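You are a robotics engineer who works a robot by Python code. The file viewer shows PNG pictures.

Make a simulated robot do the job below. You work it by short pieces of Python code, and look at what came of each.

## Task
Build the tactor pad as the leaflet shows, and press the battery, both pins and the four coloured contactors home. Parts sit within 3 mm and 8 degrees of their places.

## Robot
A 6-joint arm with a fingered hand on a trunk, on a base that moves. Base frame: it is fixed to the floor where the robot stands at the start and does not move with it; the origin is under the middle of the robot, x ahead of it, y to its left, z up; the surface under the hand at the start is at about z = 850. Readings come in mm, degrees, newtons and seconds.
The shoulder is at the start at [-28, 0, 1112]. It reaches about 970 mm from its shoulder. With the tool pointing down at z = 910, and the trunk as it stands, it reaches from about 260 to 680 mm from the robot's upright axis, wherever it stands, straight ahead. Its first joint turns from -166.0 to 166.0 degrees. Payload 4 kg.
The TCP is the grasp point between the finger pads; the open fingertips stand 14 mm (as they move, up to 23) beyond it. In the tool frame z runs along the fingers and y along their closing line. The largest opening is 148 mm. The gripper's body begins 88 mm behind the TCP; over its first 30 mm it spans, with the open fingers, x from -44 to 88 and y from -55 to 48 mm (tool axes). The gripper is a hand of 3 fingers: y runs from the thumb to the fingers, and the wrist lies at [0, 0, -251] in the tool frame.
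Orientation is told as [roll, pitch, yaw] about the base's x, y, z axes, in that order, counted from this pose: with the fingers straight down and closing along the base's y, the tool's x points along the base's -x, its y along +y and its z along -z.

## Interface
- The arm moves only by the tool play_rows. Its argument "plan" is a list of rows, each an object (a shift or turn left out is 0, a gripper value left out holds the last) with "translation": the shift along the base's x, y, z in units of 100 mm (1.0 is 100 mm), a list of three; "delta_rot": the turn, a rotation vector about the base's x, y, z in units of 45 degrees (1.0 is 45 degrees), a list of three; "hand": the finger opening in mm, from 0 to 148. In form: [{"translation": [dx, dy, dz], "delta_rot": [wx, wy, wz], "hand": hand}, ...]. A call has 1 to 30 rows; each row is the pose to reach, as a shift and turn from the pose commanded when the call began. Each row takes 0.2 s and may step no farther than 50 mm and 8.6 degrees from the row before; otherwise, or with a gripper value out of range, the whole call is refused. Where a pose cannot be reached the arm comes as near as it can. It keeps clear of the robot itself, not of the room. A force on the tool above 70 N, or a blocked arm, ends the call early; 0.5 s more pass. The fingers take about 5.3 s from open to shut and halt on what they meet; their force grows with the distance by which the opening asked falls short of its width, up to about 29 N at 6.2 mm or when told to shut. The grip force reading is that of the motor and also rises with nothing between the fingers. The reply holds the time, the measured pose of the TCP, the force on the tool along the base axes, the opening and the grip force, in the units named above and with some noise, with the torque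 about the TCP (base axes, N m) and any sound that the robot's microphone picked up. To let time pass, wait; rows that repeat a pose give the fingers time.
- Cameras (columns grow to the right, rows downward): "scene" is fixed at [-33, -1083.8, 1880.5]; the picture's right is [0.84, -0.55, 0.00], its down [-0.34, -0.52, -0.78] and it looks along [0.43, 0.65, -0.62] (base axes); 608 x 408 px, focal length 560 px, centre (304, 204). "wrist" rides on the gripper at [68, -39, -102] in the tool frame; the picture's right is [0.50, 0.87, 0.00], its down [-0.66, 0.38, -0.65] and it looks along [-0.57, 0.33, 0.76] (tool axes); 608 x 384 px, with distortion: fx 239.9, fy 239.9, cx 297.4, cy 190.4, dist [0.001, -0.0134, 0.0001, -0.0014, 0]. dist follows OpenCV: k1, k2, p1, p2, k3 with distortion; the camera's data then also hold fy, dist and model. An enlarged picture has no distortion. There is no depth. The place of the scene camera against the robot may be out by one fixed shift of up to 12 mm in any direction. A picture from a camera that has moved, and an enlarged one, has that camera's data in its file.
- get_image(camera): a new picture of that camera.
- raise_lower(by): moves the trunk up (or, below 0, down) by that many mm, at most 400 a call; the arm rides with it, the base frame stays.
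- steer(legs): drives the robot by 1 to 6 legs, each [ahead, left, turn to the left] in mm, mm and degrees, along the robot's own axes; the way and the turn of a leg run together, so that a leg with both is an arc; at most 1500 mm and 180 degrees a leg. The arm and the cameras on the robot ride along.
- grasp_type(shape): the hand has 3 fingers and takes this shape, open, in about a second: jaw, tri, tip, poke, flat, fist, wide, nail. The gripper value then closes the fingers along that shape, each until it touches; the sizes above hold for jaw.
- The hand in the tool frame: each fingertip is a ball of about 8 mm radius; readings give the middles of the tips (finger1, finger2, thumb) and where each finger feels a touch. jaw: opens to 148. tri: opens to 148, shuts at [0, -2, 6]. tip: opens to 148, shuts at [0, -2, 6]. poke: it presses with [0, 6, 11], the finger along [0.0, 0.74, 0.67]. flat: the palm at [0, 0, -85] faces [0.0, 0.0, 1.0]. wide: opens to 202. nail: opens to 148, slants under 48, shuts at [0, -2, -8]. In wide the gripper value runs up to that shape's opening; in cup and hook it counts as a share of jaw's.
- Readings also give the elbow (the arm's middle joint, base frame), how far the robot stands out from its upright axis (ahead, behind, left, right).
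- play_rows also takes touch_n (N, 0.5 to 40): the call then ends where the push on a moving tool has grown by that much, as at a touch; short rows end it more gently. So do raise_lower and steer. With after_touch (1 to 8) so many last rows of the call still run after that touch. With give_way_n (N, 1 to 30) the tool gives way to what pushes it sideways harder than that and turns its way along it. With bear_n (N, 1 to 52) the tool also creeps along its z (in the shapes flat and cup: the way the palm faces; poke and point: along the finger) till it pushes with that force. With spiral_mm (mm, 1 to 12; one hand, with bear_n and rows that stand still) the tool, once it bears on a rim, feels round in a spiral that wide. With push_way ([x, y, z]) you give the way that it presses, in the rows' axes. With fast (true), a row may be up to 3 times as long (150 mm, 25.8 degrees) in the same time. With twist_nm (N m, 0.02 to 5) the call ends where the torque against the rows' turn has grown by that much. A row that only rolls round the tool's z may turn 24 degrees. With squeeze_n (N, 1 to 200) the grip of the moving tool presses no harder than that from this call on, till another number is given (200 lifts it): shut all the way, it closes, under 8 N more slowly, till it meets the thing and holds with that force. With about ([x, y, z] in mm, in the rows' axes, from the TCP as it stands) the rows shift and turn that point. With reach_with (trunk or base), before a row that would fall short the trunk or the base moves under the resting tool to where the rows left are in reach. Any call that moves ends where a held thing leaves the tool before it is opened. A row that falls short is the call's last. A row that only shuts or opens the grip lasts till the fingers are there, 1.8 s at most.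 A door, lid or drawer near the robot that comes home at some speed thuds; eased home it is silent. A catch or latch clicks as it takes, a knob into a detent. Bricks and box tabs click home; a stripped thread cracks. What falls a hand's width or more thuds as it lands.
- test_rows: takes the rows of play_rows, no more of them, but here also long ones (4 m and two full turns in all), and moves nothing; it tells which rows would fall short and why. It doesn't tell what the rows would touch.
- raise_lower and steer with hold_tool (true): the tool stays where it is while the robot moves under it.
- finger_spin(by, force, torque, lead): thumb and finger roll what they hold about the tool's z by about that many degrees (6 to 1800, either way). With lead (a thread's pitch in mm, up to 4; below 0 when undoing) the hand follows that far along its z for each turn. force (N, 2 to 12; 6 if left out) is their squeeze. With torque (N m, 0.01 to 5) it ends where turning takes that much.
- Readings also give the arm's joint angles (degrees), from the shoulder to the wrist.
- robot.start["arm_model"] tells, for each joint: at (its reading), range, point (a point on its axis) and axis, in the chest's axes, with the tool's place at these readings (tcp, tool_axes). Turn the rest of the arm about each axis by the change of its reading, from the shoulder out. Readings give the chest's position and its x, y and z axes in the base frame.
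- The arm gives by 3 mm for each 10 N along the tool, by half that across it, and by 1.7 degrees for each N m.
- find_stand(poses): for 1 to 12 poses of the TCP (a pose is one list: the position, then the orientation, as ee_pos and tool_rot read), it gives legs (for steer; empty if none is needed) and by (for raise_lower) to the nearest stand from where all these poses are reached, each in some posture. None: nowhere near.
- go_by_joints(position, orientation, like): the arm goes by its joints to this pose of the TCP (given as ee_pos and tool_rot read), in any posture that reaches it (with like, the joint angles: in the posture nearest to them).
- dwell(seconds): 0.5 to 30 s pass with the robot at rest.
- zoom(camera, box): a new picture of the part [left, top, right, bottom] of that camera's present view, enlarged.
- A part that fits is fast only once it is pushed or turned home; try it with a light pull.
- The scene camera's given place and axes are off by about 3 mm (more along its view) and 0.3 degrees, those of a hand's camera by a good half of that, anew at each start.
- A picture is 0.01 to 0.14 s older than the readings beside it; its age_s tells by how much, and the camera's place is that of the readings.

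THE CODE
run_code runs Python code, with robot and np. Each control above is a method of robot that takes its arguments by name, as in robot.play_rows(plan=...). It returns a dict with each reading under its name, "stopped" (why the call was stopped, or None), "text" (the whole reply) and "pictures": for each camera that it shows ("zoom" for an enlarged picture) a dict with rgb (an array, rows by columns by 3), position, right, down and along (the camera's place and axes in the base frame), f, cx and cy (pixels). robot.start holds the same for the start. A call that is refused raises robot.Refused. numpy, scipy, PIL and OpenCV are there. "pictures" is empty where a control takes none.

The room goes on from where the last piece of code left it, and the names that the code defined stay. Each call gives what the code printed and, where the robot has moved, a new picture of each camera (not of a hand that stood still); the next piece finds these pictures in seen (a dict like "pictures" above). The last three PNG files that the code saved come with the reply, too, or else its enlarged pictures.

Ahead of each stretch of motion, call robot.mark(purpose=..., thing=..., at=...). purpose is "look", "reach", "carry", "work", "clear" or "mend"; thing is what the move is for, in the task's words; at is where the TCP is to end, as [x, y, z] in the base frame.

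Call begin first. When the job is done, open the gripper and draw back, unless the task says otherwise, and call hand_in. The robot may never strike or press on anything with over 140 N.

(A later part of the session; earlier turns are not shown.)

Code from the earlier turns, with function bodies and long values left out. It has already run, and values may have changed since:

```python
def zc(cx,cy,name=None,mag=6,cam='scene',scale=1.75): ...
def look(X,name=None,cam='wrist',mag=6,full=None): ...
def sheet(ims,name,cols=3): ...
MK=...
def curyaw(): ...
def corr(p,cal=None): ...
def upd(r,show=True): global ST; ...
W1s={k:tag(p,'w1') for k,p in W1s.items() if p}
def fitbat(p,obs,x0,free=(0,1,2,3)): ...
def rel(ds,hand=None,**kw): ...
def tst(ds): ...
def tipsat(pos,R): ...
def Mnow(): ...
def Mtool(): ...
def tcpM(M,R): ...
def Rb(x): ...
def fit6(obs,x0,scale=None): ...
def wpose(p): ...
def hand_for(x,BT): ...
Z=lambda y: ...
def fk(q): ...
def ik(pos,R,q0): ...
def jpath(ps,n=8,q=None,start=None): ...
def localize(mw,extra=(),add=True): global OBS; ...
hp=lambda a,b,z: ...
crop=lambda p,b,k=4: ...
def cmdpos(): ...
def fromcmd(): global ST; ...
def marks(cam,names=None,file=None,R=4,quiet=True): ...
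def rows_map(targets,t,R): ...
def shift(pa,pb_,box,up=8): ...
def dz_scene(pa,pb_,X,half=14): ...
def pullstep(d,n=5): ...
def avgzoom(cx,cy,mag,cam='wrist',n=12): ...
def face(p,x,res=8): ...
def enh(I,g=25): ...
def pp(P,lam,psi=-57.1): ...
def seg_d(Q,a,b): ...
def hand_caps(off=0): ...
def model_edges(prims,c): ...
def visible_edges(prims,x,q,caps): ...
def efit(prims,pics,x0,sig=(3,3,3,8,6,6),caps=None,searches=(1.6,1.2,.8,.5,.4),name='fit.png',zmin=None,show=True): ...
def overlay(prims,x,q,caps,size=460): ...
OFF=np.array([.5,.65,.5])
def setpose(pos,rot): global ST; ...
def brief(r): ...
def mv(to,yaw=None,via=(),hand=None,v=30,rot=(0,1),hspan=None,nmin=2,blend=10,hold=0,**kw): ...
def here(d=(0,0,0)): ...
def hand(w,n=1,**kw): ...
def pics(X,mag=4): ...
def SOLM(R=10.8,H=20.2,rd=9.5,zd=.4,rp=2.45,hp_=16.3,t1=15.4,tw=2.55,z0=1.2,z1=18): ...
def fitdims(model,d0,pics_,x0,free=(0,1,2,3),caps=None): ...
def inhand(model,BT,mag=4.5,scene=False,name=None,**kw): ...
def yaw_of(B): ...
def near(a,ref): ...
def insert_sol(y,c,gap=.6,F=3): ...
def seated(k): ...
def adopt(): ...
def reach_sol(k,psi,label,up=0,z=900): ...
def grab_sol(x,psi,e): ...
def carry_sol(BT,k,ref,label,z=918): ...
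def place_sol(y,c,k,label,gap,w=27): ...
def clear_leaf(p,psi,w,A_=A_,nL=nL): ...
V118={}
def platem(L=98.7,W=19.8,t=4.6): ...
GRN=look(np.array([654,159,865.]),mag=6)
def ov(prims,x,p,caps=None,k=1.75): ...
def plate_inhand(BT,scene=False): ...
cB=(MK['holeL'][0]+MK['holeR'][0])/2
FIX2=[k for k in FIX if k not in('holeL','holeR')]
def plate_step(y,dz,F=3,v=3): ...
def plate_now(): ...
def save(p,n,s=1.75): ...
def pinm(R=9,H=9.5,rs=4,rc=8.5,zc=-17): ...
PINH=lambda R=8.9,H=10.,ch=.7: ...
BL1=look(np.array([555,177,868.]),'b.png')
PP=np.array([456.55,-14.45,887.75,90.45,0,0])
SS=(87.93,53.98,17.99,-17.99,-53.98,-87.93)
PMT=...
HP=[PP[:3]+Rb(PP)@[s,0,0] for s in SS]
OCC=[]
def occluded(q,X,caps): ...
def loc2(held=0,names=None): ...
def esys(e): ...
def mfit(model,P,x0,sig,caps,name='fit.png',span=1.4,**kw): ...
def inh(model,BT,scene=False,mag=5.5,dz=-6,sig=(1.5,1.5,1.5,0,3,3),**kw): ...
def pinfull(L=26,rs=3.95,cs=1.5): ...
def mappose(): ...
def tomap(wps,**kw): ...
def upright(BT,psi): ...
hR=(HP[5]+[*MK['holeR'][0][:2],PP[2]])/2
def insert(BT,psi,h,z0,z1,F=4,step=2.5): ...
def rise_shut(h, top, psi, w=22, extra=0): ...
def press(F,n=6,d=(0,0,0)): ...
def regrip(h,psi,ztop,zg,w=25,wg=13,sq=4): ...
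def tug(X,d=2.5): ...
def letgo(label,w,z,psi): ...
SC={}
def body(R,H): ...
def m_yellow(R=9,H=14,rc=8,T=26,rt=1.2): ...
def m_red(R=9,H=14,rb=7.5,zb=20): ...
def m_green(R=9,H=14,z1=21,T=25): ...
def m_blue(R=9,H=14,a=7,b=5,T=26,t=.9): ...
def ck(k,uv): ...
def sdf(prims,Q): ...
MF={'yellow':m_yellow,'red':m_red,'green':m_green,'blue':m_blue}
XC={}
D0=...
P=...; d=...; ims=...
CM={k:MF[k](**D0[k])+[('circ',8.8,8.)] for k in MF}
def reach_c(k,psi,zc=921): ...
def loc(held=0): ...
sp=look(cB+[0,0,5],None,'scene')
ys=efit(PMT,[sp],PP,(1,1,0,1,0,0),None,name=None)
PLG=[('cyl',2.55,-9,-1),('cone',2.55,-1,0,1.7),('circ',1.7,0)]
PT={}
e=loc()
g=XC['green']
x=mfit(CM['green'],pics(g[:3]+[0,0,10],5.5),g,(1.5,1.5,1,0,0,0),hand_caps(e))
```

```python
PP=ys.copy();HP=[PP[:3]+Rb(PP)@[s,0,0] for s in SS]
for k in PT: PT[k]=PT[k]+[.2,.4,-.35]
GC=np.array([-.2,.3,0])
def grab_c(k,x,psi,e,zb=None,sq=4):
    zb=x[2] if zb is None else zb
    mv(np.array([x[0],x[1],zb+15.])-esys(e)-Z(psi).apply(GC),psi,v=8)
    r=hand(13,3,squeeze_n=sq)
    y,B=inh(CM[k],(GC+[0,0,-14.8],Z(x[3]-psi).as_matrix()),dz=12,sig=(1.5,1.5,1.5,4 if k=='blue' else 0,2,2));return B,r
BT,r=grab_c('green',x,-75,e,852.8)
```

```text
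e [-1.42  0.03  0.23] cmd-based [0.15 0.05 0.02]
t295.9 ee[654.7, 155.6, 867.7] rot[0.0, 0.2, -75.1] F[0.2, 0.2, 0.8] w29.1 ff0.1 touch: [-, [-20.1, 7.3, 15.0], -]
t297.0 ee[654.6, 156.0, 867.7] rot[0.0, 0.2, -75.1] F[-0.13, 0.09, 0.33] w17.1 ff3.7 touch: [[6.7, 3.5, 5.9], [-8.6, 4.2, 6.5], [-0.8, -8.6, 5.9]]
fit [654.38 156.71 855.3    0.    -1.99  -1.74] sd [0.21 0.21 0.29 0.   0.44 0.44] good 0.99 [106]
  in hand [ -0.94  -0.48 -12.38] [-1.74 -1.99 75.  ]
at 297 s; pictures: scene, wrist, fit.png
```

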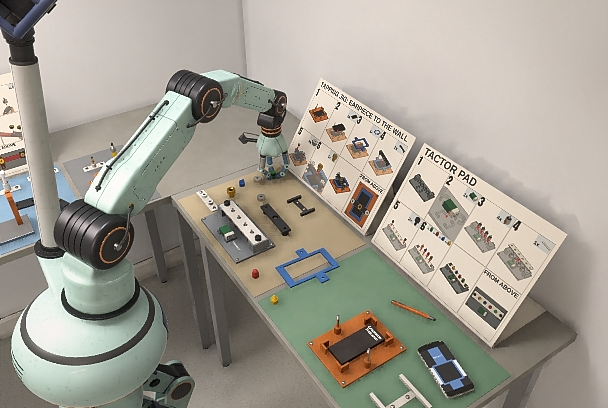

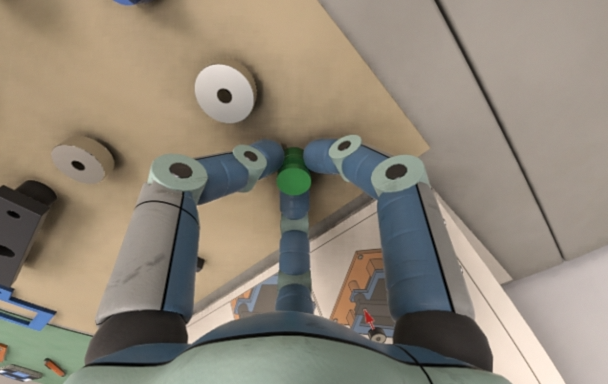

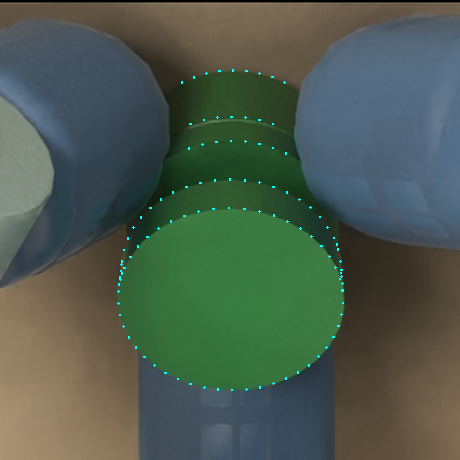

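```python
def see_c(k,rk,BT,sig=3):
    global e
    e=loc(14);y,B=inh(CM[k],BT,True,dz=5,mag=5,sig=(1.5,1.5,1.5,4 if k=='blue' else 0,sig,sig));print('bottom-plunger',y[:3]-PT[rk]);return y,B
def carry_c(k,rk,BT,psi,zc=924,side=None):
    c=PT[rk];robot.mark(purpose='carry',thing=k+' contactor',at=[c[0],c[1],905]);tt=c+[0,0,4]-Z(psi).apply(BT[0]);u=tt[:2]-here()[:2];u/=np.linalg.norm(u)
    mv(tt,psi,via=[here([0,0,25]),[*(here()[:2]+u*12),zc]]+([side] if side else [])+[[*tt[:2],zc+2]],v=24,blend=6,rot=(.1,.9),hold=1);return see_c(k,rk,BT)
y,BT=carry_c('green','r4',BT,-75)
```

```text
t301.3 ee[458.1, -70.7, 915.0] rot[-0.1, 0.1, -75.2] F[-0.5, -0.1, -1.0] w16.2 ff4.1 touch: [[7.4, 4.5, 5.7], [-8.0, 3.6, 6.0], [0.4, -8.5, 6.3]]
view w161 n 4 map-ee [ 0.12 -1.5   0.93] max res 4.1
loc2 marks 4 edges 272 map-ee [ 0.17 -1.52  1.13] rot [ 0.08 -0.14  0.12] rms 0.27
fit [457.36 -70.98 900.27  -0.19  -0.38   1.28] sd [0.16 0.13 0.06 0.   0.44 0.35] good 0.70 [103, 108]
  in hand [ -0.18   0.36 -14.69] [ 1.24 -0.45 75.  ]
bottom-plunger [ 1.16 -2.03  2.82]
at 301 s; pictures: scene, wrist, fit.png
```

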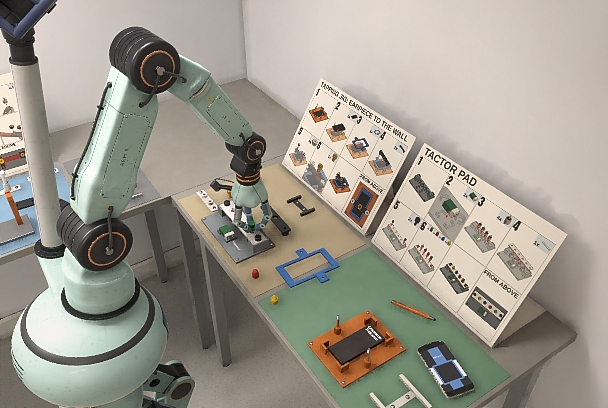

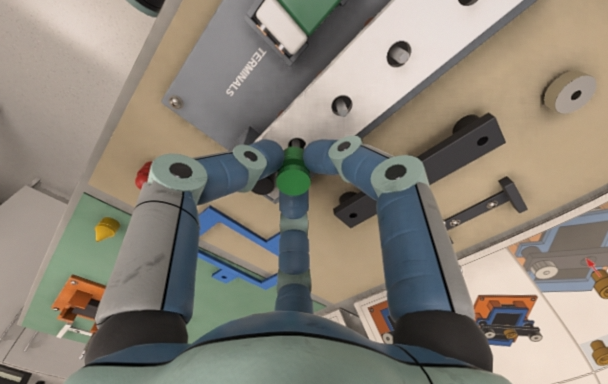

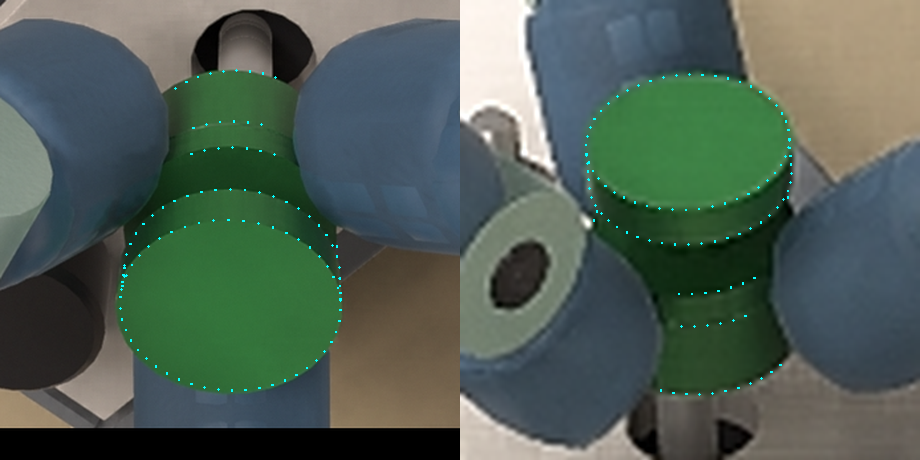

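```python
PLS=[('cyl',2.55,-10,-5)]
def plunger(rk):
    yy=efit(PLS,inh.P,[*PT[rk],0,0,0],(.6,.6,0,0,0,0),None,name='b.png',searches=(.9,.6,.4));print('plunger moved',yy[:3]-PT[rk]);return yy[:3]
pl=plunger('r4')
y,BT=see_c('green','r4',BT);pl=plunger('r4');print(y[:3]-pl,cmdpos()+OFF-here(e))
```

```text
fit [456.15 -68.88 897.45   0.     0.     0.  ] sd [0.11 0.14 0.   0.   0.   0.  ] good 0.75 [10, 10]
plunger moved [-0.04  0.07  0.  ]
view w161 n 4 map-ee [ 0.1  -1.57  0.94] max res 4.0
loc2 marks 4 edges 272 map-ee [ 0.17 -1.53  1.12] rot [ 0.07 -0.14  0.13] rms 0.27
fit [457.35 -70.92 900.23  -0.19  -0.42   1.49] sd [0.16 0.14 0.06 0.   0.44 0.37] good 0.67 [104, 108]
  in hand [ -0.25   0.37 -14.71] [ 1.45 -0.49 75.  ]
bottom-plunger [ 1.15 -1.97  2.78]
fit [456.07 -68.85 897.45   0.     0.     0.  ] sd [0.11 0.14 0.   0.   0.   0.  ] good 0.65 [10, 10]
plunger moved [-0.12  0.1   0.  ]
[ 1.28 -2.07  2.78] [-0.38  1.88 -0.66]
at 301 s; pictures: scene, wrist, fit.png, b.png
```

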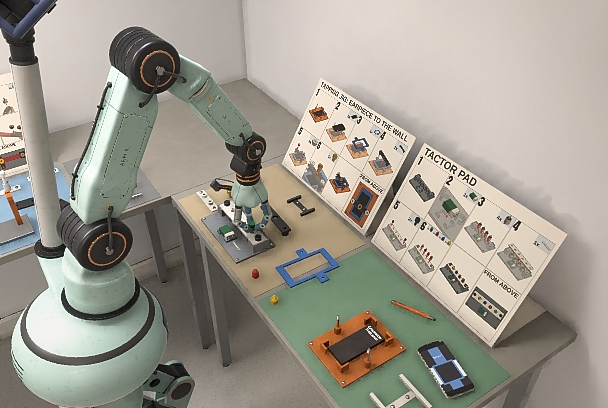

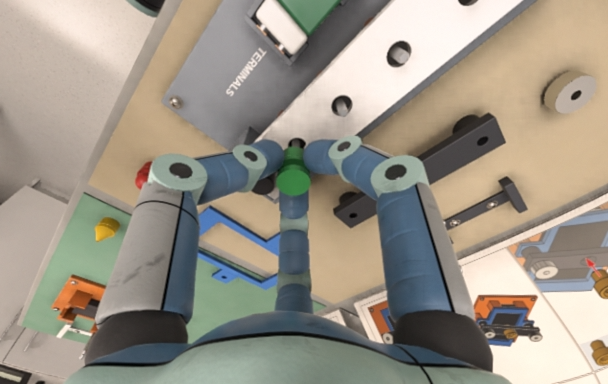

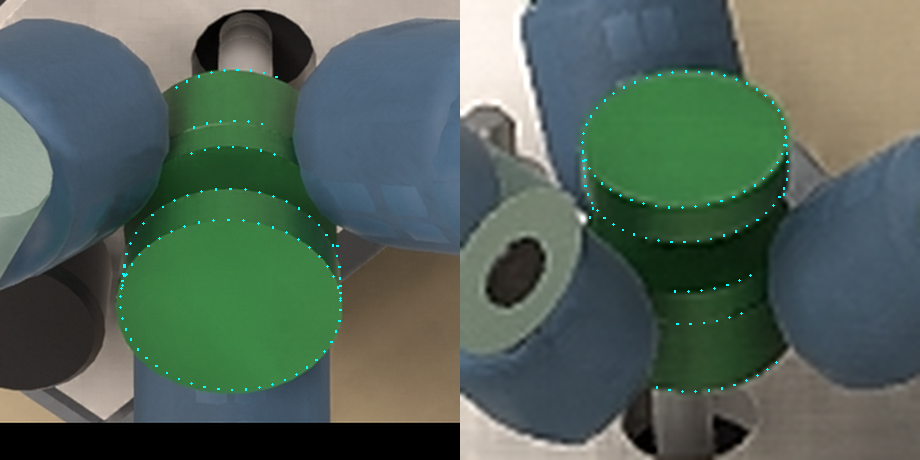

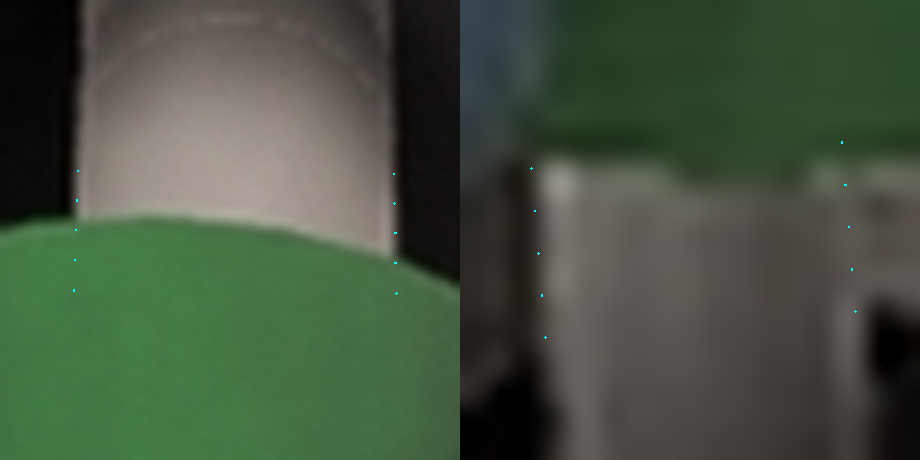

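```python
def nudge(y,pl,dz,n=2,k=.5,**kw):
    lag=cmdpos()+OFF-here(e);d=pl-y[:3]-k*lag;print('  lag',lag,'shift',d[:2]);p0=here();yw=curyaw()
    zs=[max(dz,-.8)]+list(np.linspace(max(dz,-.8),dz,n+1)[1:])
    r=upd(robot.play_rows(plan=[{'translation':[d[0]/100,d[1]/100,z/100]} for z in zs+[dz]],**kw),False);brief(r)
    setpose(cmdpos()+OFF,[0,0,yw]);return r
r=nudge(y,pl,-1.2,1);y,BT=see_c('green','r4',BT);print(cmdpos()+OFF-here(e))
```

```text
lag [-0.38  1.88 -0.66] shift [-1.09  1.13]
t302.0 ee[455.6, -68.5, 913.2] rot[-0.1, 0.1, -75.2] F[0.6, 0.1, -0.4] w16.2 ff3.7 touch: [[6.9, 3.8, 5.7], [-7.8, 3.6, 6.8], [-0.1, -9.3, 5.5]]
view w162 n 4 map-ee [-0.18 -0.52  0.09] max res 3.6
loc2 marks 4 edges 260 map-ee [-0.18 -0.51  0.23] rot [ 0.05 -0.15  0.12] rms 0.26
fit [455.59 -68.53 898.61  -0.19  -0.26   1.48] sd [0.16 0.14 0.06 0.   0.43 0.37] good 0.71 [103, 109]
  in hand [ -0.3    0.26 -14.65] [ 1.46 -0.32 75.  ]
bottom-plunger [-0.6   0.42  1.16]
[ 0.17  0.51 -0.23]
at 302 s; pictures: scene, wrist, fit.png
```

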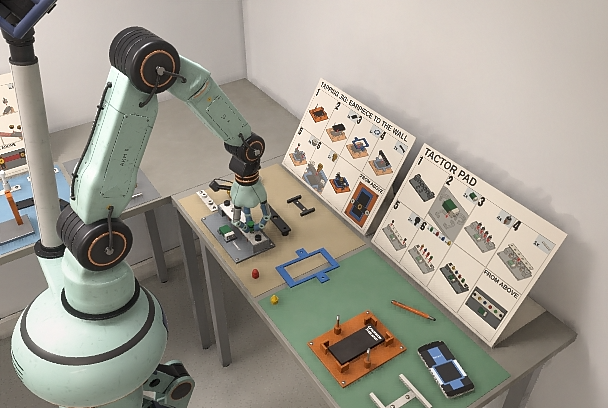

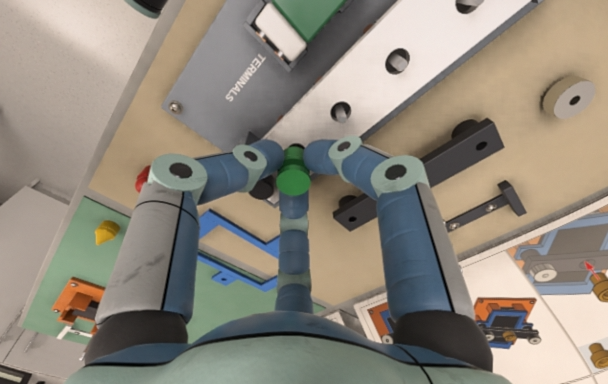

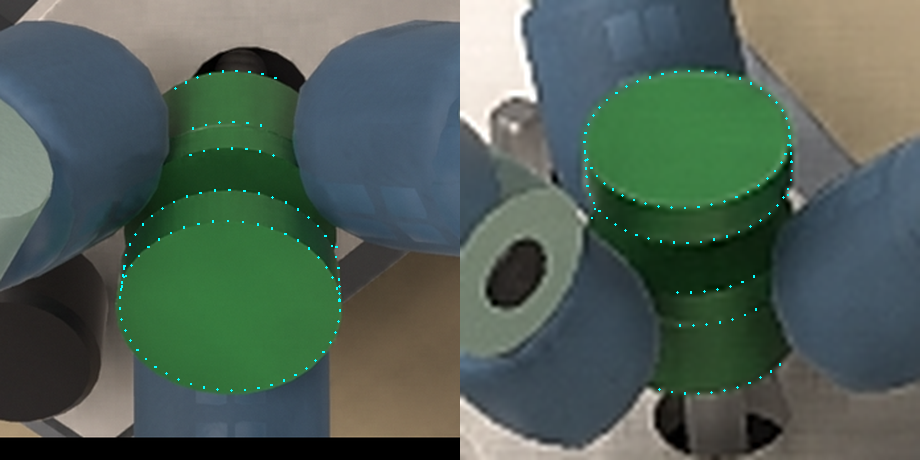

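```python
r=nudge(y,pl,-6.5,4,touch_n=6);y,BT=see_c('green','r4',BT);print(cmdpos()+OFF-here(e))
```

```text
lag [ 0.17  0.51 -0.23] shift [ 0.4  -0.57]
t303.4 ee[456.9, -69.7, 906.8] rot[-0.1, 0.1, -75.2] F[0.1, -1.2, -0.1] w16.2 ff3.8 touch: [[6.2, 3.8, 6.3], [-7.7, 3.9, 6.2], [-0.4, -8.5, 6.2]]
view w163 n 4 map-ee [ 0.07 -1.15 -0.47] max res 3.7
loc2 marks 4 edges 235 map-ee [ 0.1  -1.11 -0.36] rot [ 0.05 -0.14  0.13] rms 0.27
fit [456.33 -69.58 891.51  -0.19  -0.45   1.71] sd [0.16 0.13 0.06 0.   0.43 0.36] good 0.74 [103, 110]
  in hand [ -0.35   0.31 -14.66] [ 1.68 -0.5  75.  ]
bottom-plunger [ 0.13 -0.62 -5.94]
[-0.11  1.12  0.36]
at 303 s; pictures: scene, wrist, fit.png
```

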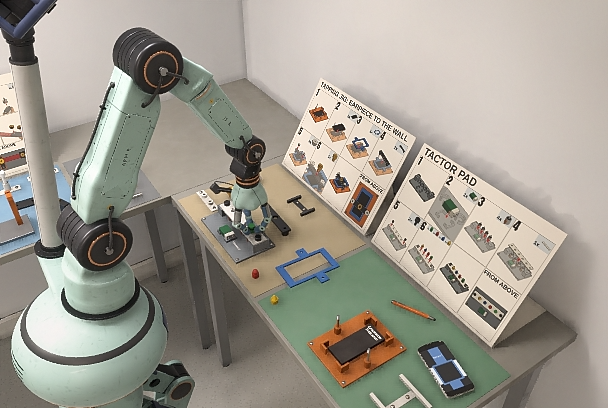

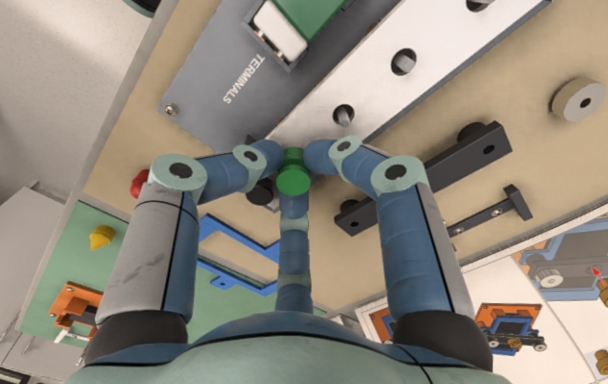

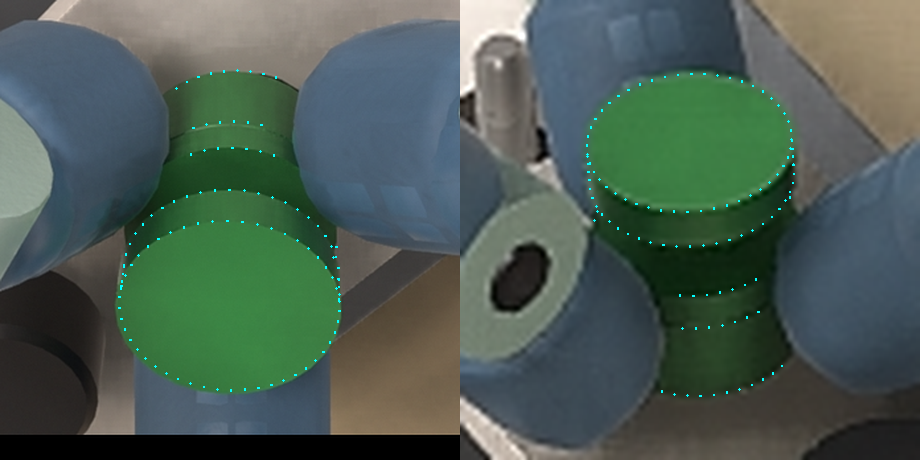

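```python
robot.mark(purpose='work',thing='green contactor',at=[*PT['r4'][:2],904])
def gpress(F=15,sq=13,n=6,d=(0,0,0)):
    r=upd(robot.play_rows(plan=[{'translation':(np.array(d)/100).tolist(),'hand':5.}]*n,bear_n=F,squeeze_n=sq),False);brief(r);print(r['force'],r['fingertips']);return r
r=gpress();y,BT=see_c('green','r4',BT)
```

```text
t305.4 ee[456.0, -69.1, 900.9] rot[-0.1, 0.1, -75.2] F[0.02, 1.95, 14.92] w17.3 ff12.9 touch: [[8.0, 4.3, 5.8], [-7.9, 4.2, 5.0], [0.1, -9.8, 6.5]] heard: snap
[0.3, 1.2, 14.5] [[12.3, 7.3, 4.9], [-11.8, 7.4, 5.3], [-0.5, -13.7, 3.8]]
view w164 n 4 map-ee [ 0.19 -0.81  0.44] max res 0.9
loc2 marks 4 edges 235 map-ee [ 0.06 -0.82  0.33] rot [-0.06  0.03  0.05] rms 0.23
fit [456.77 -69.15 889.39  -0.22  -1.26   0.75] sd [0.15 0.15 0.06 0.   0.41 0.38] good 0.77 [104, 107]
  in hand [ -0.55   0.88 -11.84] [ 0.68 -1.3  75.  ]
bottom-plunger [ 0.57 -0.2  -8.06]
at 305 s; pictures: scene, wrist, fit.png
```

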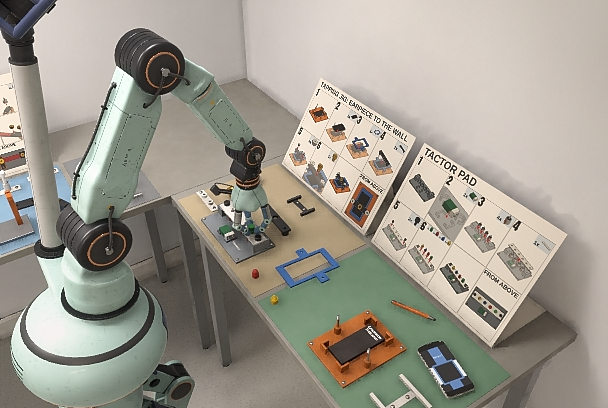

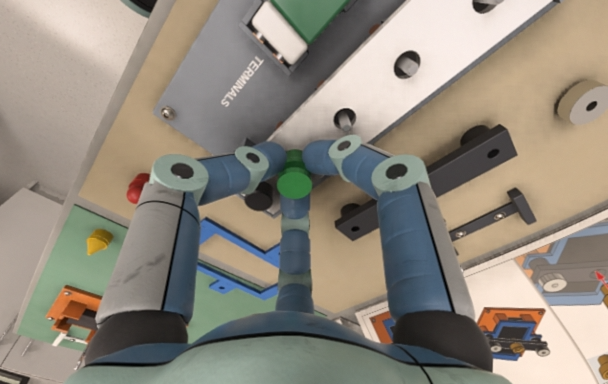

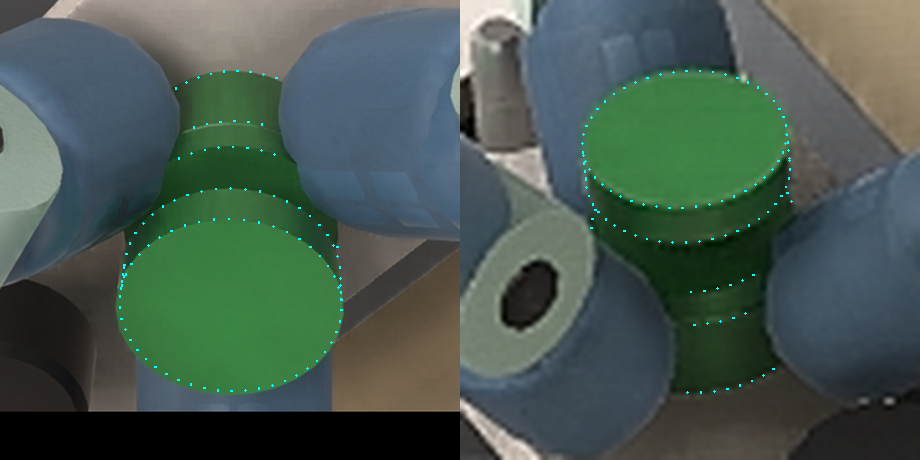

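```python
def gpull(z=904.8,sq=5):
    yw=curyaw();p0=cmdpos()+OFF;dz=z-p0[2];print('dz',dz)
    r=upd(robot.play_rows(plan=[{'translation':[0,0,dz*u/100]} for u in(.45,.8,1,1,1,1)],squeeze_n=sq),False);brief(r);setpose(cmdpos()+OFF,[0,0,yw]);return r
r=gpull();y,BT=see_c('green','r4',(BT[0]+[0,0,-2.2],BT[1]))
```

```text
dz 8.299432440229225
t306.9 ee[456.2, -69.2, 904.0] rot[-0.1, 0.1, -75.2] F[0.01, 0.55, -2.72] w15.0 ff4.8 touch: [[8.4, 4.2, 5.6], [-7.4, 4.4, 5.8], [0.1, -9.3, 5.8]]
view w165 n 4 map-ee [0.   0.17 0.09] max res 1.2
loc2 marks 4 edges 233 map-ee [-0.03  0.1   0.19] rot [ 0.05  0.01 -0.01] rms 0.23
fit [456.55 -69.23 889.77  -0.19  -1.05   0.55] sd [0.14 0.13 0.06 0.   0.4  0.34] good 0.72 [107, 109]
  in hand [ -0.25   0.33 -15.2 ] [ 0.52 -1.08 75.  ]
bottom-plunger [ 0.35 -0.27 -7.68]
at 307 s; pictures: scene, wrist, fit.png
```

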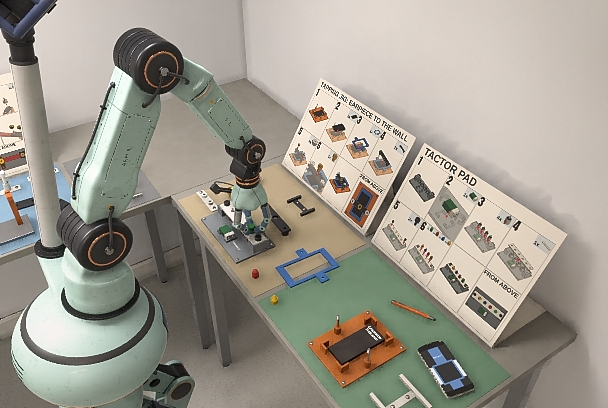

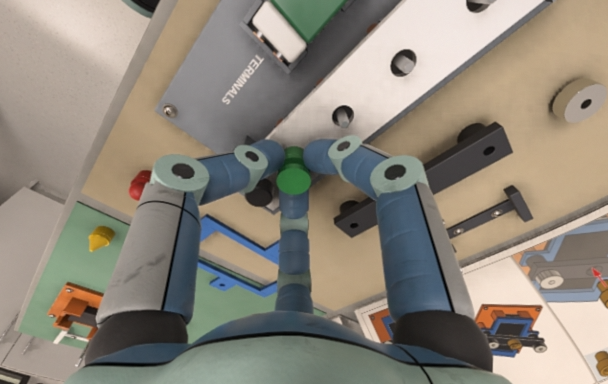

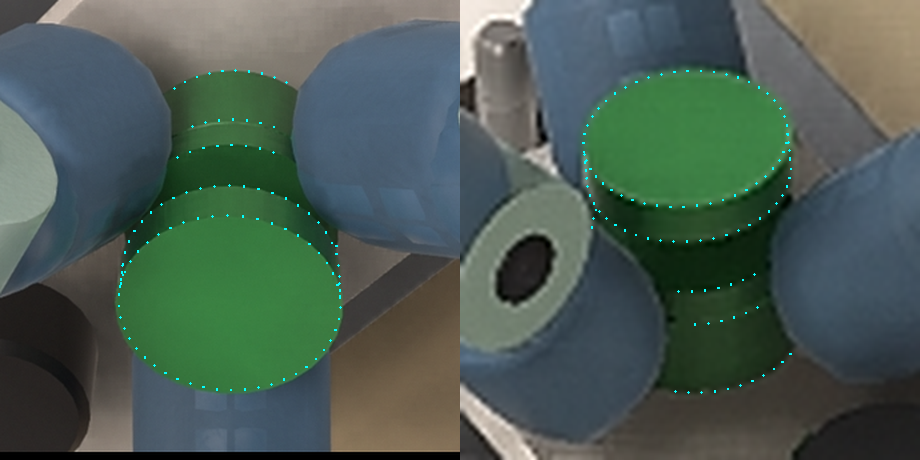

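```python
def reach_c(k,psi,zc=938):
    g=XC[k].copy();robot.mark(purpose='reach',thing=k+' contactor',at=[g[0],g[1],868]);u=here()[:2]-g[:2];u/=np.linalg.norm(u)
    mv([g[0],g[1],898],psi,via=[[*here()[:2],zc],[*(g[:2]+4*u),922]],hand=30,blend=4,v=26,rot=(.25,.9),hspan=.35,hold=1)
    e=loc();x=mfit(CM[k],pics(g[:3]+[0,0,10],5.5),g,(1.5,1.5,1,4 if k=='blue' else 0,0,0),hand_caps(e));return x,e
for k,p in(('red',SC['red']),('yellow',SC['yellow']),('blue',BL1)):
    o=corr(p)['position'];v=XC[k][:3]-o;XC[k][:3]=o+v*(853.2-o[2])/v[2];print(k,XC[k])
letgo('green contactor',25,938,-75);OCC.append((HP[4]+[0,0,4],HP[4]+[0,0,18],11.5))
x,e=reach_c('red',-75)
```

```text
red [ 399.96 -186.26  853.2    -0.     -0.      0.  ]
yellow [ 396.17 -285.68  853.2    -0.      0.      0.  ]
blue [553.63 173.36 853.2   -0.08  -0.     0.  ]
t307.9 ee[455.8, -70.1, 906.0] rot[-0.1, 0.1, -75.2] F[0.12, 0.38, -0.96] w23.2 ff0.1
t310.4 ee[399.4, -187.8, 897.1] rot[-0.1, 0.1, -75.2] F[0.5, -0.7, 0.0] w30.8 ff0.1
view w167 n 2 map-ee [-0.87 -0.65 -0.79] max res 3.0
loc2 marks 2 edges 101 map-ee [-0.71 -0.47 -0.63] rot [ 0.13 -0.1   0.12] rms 0.21
fit [ 400.33 -185.61  852.49   -0.     -0.      0.  ] sd [0.03 0.03 0.06 0.   0.   0.  ] good 0.78 [157, 160]
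at 310 s; pictures: scene, wrist, fit.png
```

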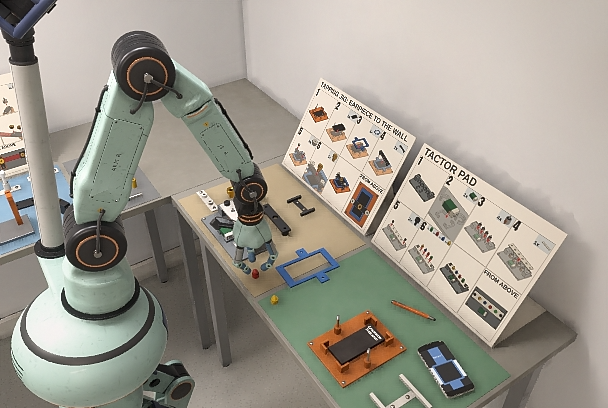

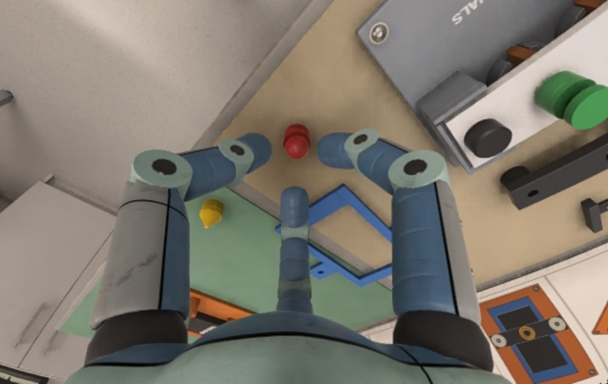

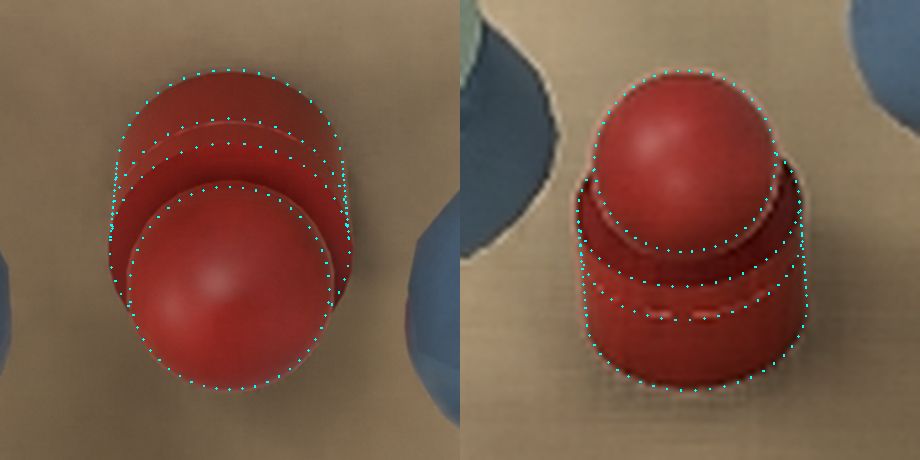

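```python
def refit(k,x):
    P=pics(x[:3]+[0,0,10],5.5);x,d=fitdims(MF[k],D0[k],P,x,free=(0,1,2,3) if k=='blue' else (0,1,2));D0[k]=d;CM[k]=MF[k](**d)+[('circ',d['R'],8.2)];return x
D0['red'].update(R=8.9,rb=7.35,zb=16.6);x=refit('red',x)
BT,r=grab_c('red',x,-75,e,852.6)
assert r['finger_force']>2 and BT[0][2]>-16.5 and efit.good>.5
y,BT=carry_c('red','r3',(np.array([*BT[0][:2]*.5,-14.7]),BT[1]),-75,zc=935);pl=plunger('r3')
```

```text
[ 400.43 -185.61  852.54   -0.     -0.      0.  ] {'R': np.float64(8.9), 'H': np.float64(11.85), 'rb': np.float64(7.45), 'zb': np.float64(16.1)}
  e [-0.71 -0.47 -0.63] cmd-based [-0.06  0.27  0.45]
t311.9 ee[399.7, -186.4, 867.7] rot[-0.2, 0.1, -75.2] F[-0.2, 0.2, 0.1] w30.8 ff0.1
t313.5 ee[399.9, -186.4, 868.0] rot[-0.1, 0.1, -75.2] F[-0.16, 0.06, -0.08] w13.4 ff3.7 touch: [[9.0, 5.3, 7.2], [-6.9, 5.2, 7.1], [0.6, -7.6, 6.5]]
fit [ 401.5  -184.32  852.97   -0.     -0.91   -0.95] sd [0.22 0.21 0.37 0.   0.64 0.67] good 1.00 [77]
  in hand [ -1.17   1.28 -14.72] [-0.95 -0.91 75.  ]
t316.6 ee[455.4, -34.2, 915.7] rot[-0.2, 0.1, -75.2] F[-0.6, -0.5, -0.1] w15.0 ff4.5 touch: [[7.7, 4.9, 5.9], [-6.9, 5.9, 7.0], [-0.1, -6.9, 6.5]]
view w170 n 5 map-ee [-0.44 -0.25 -1.32] max res 3.1
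loc2 marks 5 edges 325 map-ee [-0.42 -0.27 -1.02] rot [ 0.12 -0.16  0.08] rms 0.26
fit [457.24 -32.89 899.54  -0.16   0.38   0.07] sd [0.15 0.17 0.07 0.   0.59 0.69] good 0.83 [65, 57]
  in hand [ -0.76   1.74 -15.59] [ 0.04  0.25 75.  ]
bottom-plunger [0.57 0.2  2.09]
fit [456.59 -33.07 897.45  -0.     0.     0.  ] sd [0.27 0.53 0.   0.   0.   0.  ] good 0.50 [10, 10]
plunger moved [-0.08  0.02  0.  ]
at 317 s; pictures: scene, wrist, fit.png, b.png
```

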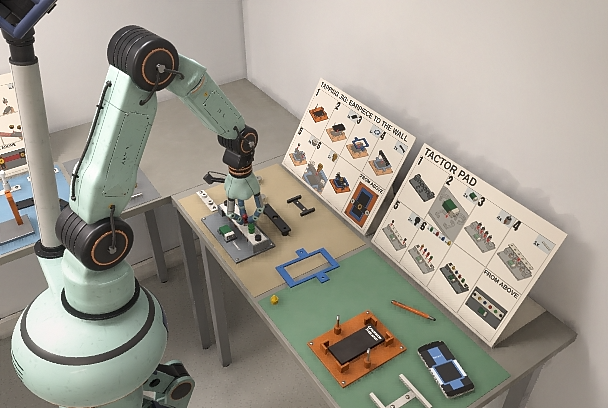

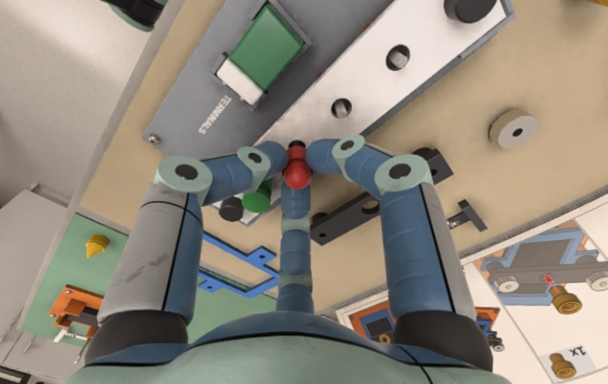

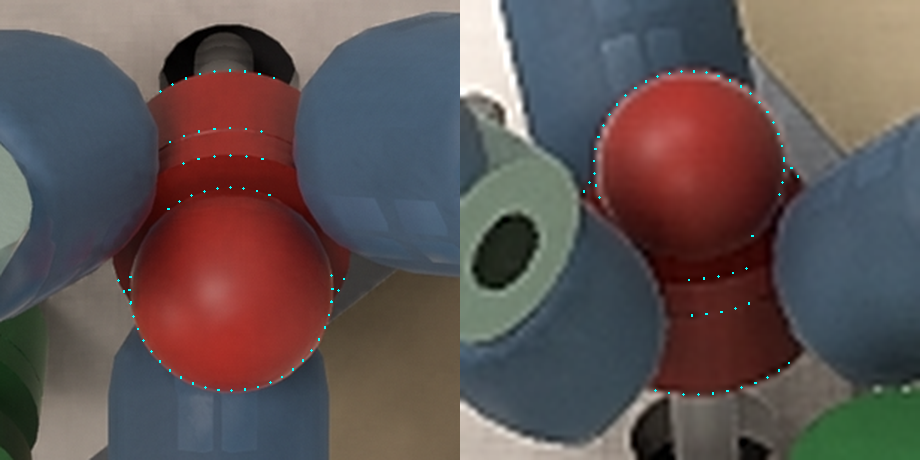

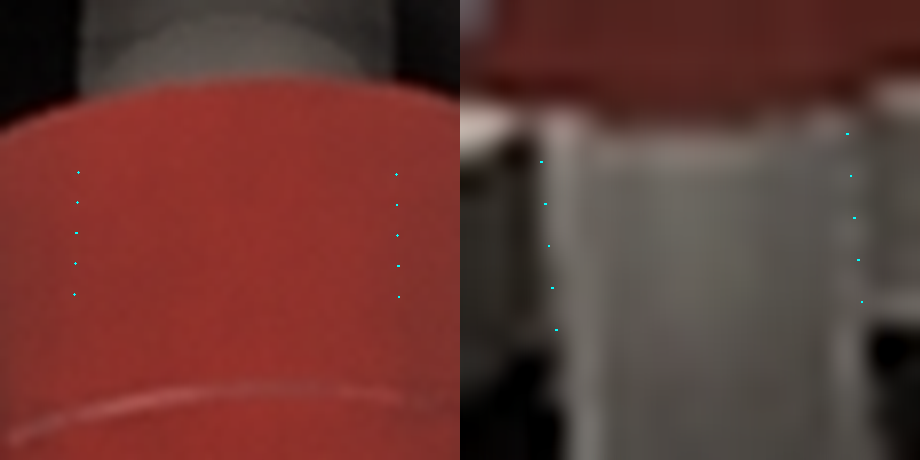

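```python
def slide_on(k,rk,y,BT,pl,depth=6):
    lag=cmdpos()+OFF-here(e);r=nudge(y,pl,-(y[2]-PT[rk][2]+depth)-.7*lag[2],4,touch_n=6);return see_c(k,rk,BT)
y,BT=slide_on('red','r3',y,BT,pl)
```

```text
lag [0.67 0.78 1.19] shift [-0.99 -0.57]
t318.2 ee[454.4, -34.0, 907.2] rot[-0.1, 0.1, -75.2] F[-0.4, -0.1, -0.1] w15.0 ff3.9 touch: [[7.8, 5.7, 6.1], [-7.0, 5.6, 7.1], [-0.2, -6.9, 7.1]]
view w171 n 5 map-ee [-0.96 -0.74 -0.28] max res 3.6
loc2 marks 5 edges 293 map-ee [-0.94 -0.7  -0.01] rot [ 0.11 -0.13  0.1 ] rms 0.30
fit [456.08 -33.51 891.73  -0.16  -0.11   0.08] sd [0.14 0.17 0.08 0.   0.56 0.69] good 0.78 [64, 57]
  in hand [ -0.71   1.83 -15.66] [ 0.03 -0.21 75.  ]
bottom-plunger [-0.59 -0.42 -5.72]
at 318 s; pictures: scene, wrist, fit.png
```

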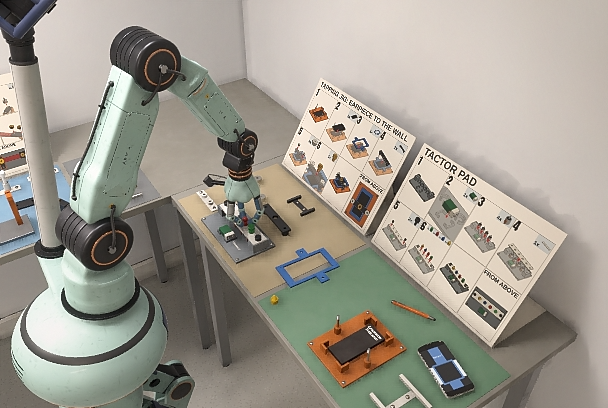

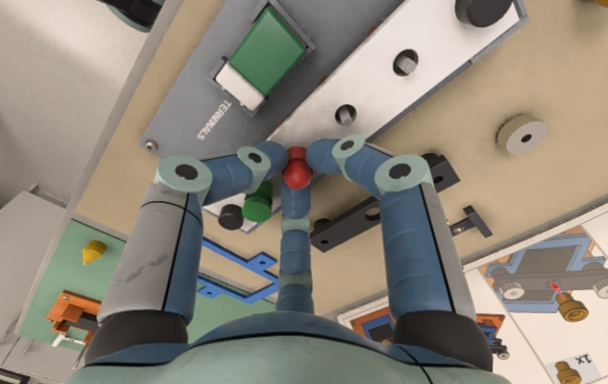

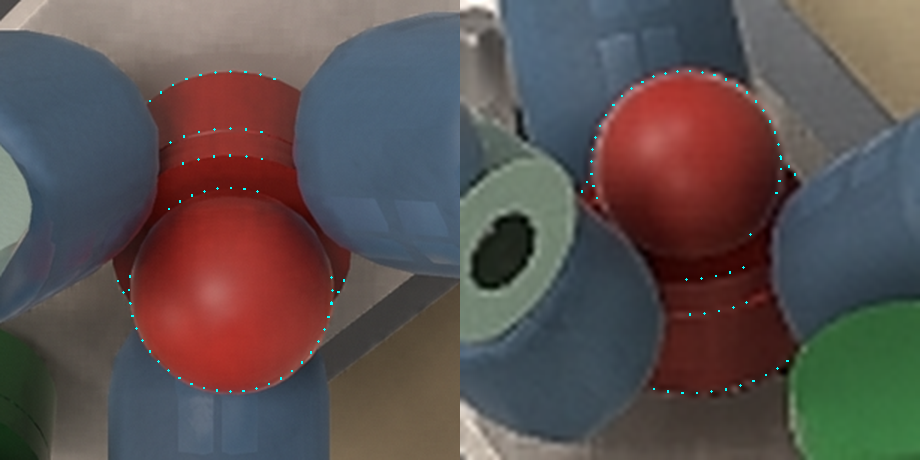

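```python
def home_c(k,rk,BT):
    robot.mark(purpose='work',thing=k+' contactor',at=[*PT[rk][:2],904]);z0=BT[0][2]
    r=gpress();y,B=see_c(k,rk,(BT[0]+[0,0,2.6],BT[1]))
    if 'snap' not in r['text']: print('NO SNAP');return y,B
    r=gpull(889.4-z0+.5);return see_c(k,rk,(BT[0]+[0,0,-.4],BT[1]))
y,BT=home_c('red','r3',BT)
```

```text
t320.3 ee[454.2, -35.8, 901.0] rot[0.0, 0.1, -75.2] F[-0.57, -0.63, 13.73] w16.1 ff12.7 touch: [[9.1, 5.8, 4.3], [-6.7, 5.8, 5.1], [0.4, -6.3, 5.2]] heard: snap
[-0.7, 0.0, 13.6] [[13.9, 7.7, 4.5], [-12.2, 6.3, 4.9], [-0.1, -11.8, 5.6]]
view w172 n 5 map-ee [0.62 0.99 0.44] max res 1.2
loc2 marks 5 edges 270 map-ee [0.48 0.99 0.38] rot [-0.06  0.06 -0.01] rms 0.28
fit [456.52 -33.12 889.58  -0.15  -0.47  -0.08] sd [0.15 0.18 0.07 0.   0.6  0.69] good 0.80 [74, 63]
  in hand [ -1.14   2.2  -11.8 ] [-0.16 -0.43 75.  ]
bottom-plunger [-0.15 -0.04 -7.87]
dz 9.230845065218318
t321.8 ee[455.3, -35.1, 904.6] rot[-0.1, 0.1, -75.2] F[0.17, -0.1, -0.45] w14.9 ff4.7 touch: [[8.6, 6.0, 5.5], [-6.9, 5.4, 7.1], [1.0, -7.3, 7.2]]
view w173 n 5 map-ee [-0.46 -1.41 -0.34] max res 1.5
loc2 marks 5 edges 284 map-ee [-0.55 -1.51 -0.15] rot [ 0.06  0.01 -0.02] rms 0.27
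fit [456.64 -33.51 889.94  -0.18   0.34   0.4 ] sd [0.14 0.17 0.08 0.   0.55 0.7 ] good 0.83 [66, 54]
  in hand [ -1.01   1.91 -15.13] [ 0.36  0.29 75.  ]
bottom-plunger [-0.03 -0.43 -7.51]
at 322 s; pictures: scene, wrist, fit.png
```

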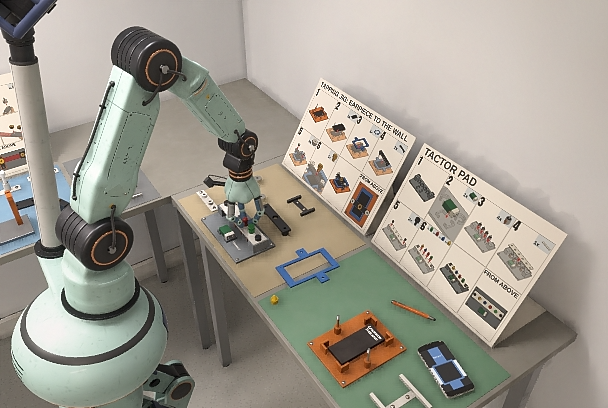

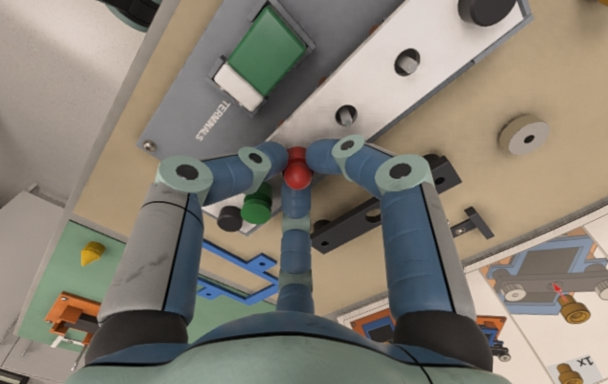

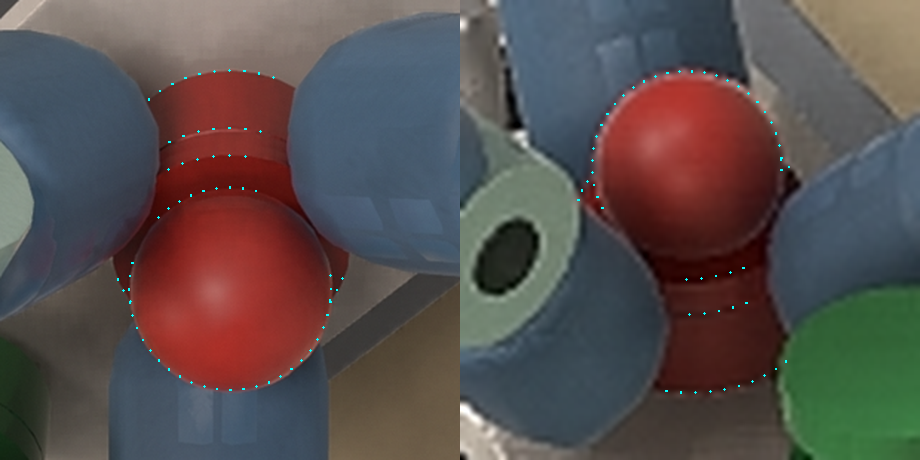

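```python
def more(d=1.3):
    yw=curyaw();r=upd(robot.play_rows(plan=[{'translation':[0,0,d/100]}]*4),False);brief(r);setpose(cmdpos()+OFF,[0,0,yw]);return r
r=more();y,BT=see_c('red','r3',(BT[0]+[0,0,-.5],BT[1]))
```

```text
t322.7 ee[455.9, -34.8, 905.4] rot[-0.1, 0.1, -75.2] F[-0.37, 0.18, -1.75] w14.8 ff5.2 touch: [[9.3, 6.7, 6.1], [-7.0, 6.1, 7.2], [0.2, -7.0, 6.2]]
view w174 n 5 map-ee [-0.51 -1.36 -1.  ] max res 1.6
loc2 marks 5 edges 288 map-ee [-0.59 -1.44 -0.79] rot [ 0.07 -0.   -0.02] rms 0.26
fit [456.64 -33.29 890.06  -0.18   0.13   0.25] sd [0.14 0.17 0.08 0.   0.56 0.69] good 0.86 [67, 52]
  in hand [ -1.15   2.   -15.62] [ 0.22  0.07 75.  ]
bottom-plunger [-0.02 -0.21 -7.39]
at 323 s; pictures: scene, wrist, fit.png
```

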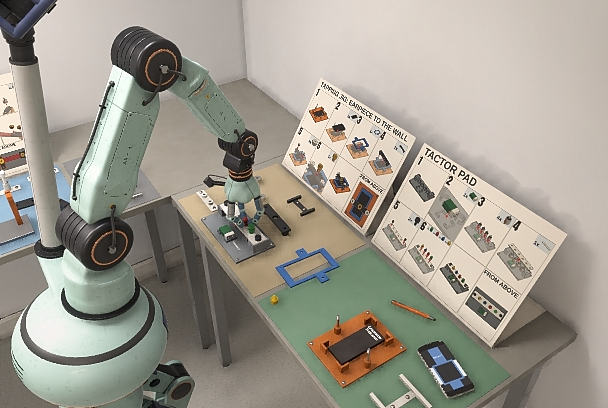

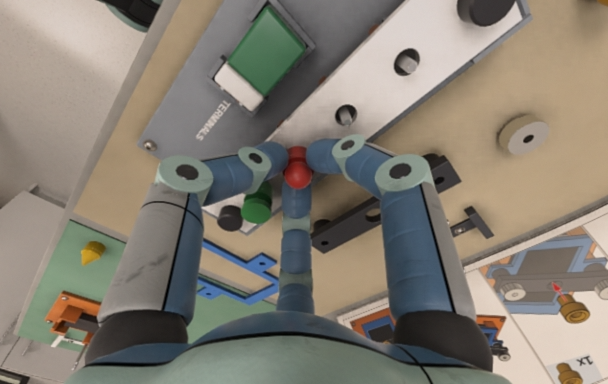

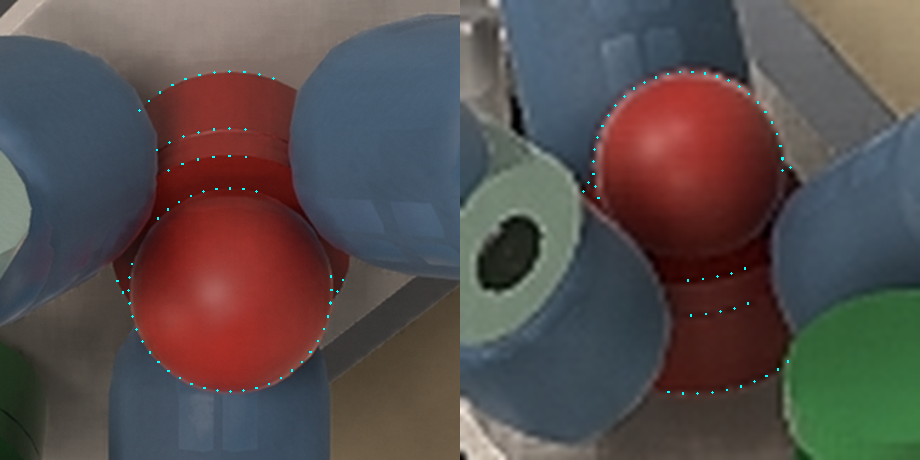

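```python
letgo('red contactor',25,938,-75);OCC.append((HP[3]+[0,0,4],HP[3]+[0,0,18],11.5))
XC['blue'][:3]=[554.3,173.4,852.7]
x,e=reach_c('blue',-86,939)
lf=zc(478,296,None,6,'scene');crop(lf,(305,205,395,290),9).save('a.png')
```

```text
t324.0 ee[454.7, -35.7, 905.6] rot[-0.1, 0.1, -75.2] F[0.04, 0.05, -0.64] w24.0 ff0.1
t327.6 ee[552.9, 173.1, 897.1] rot[-0.1, 0.0, -85.7] F[-0.1, -0.2, 0.6] w30.5 ff0.0
view w176 n 3 map-ee [-0.18 -0.51 -0.23] max res 3.9
loc2 marks 3 edges 453 map-ee [-0.49 -0.52  0.02] rot [ 0.06  0.14 -0.26] rms 0.19
fit [554.26 173.45 852.69   0.91  -0.     0.  ] sd [0.03 0.03 0.05 0.49 0.   0.  ] good 0.67 [214, 204]
at 328 s; pictures: scene, wrist, fit.png, a.png
```

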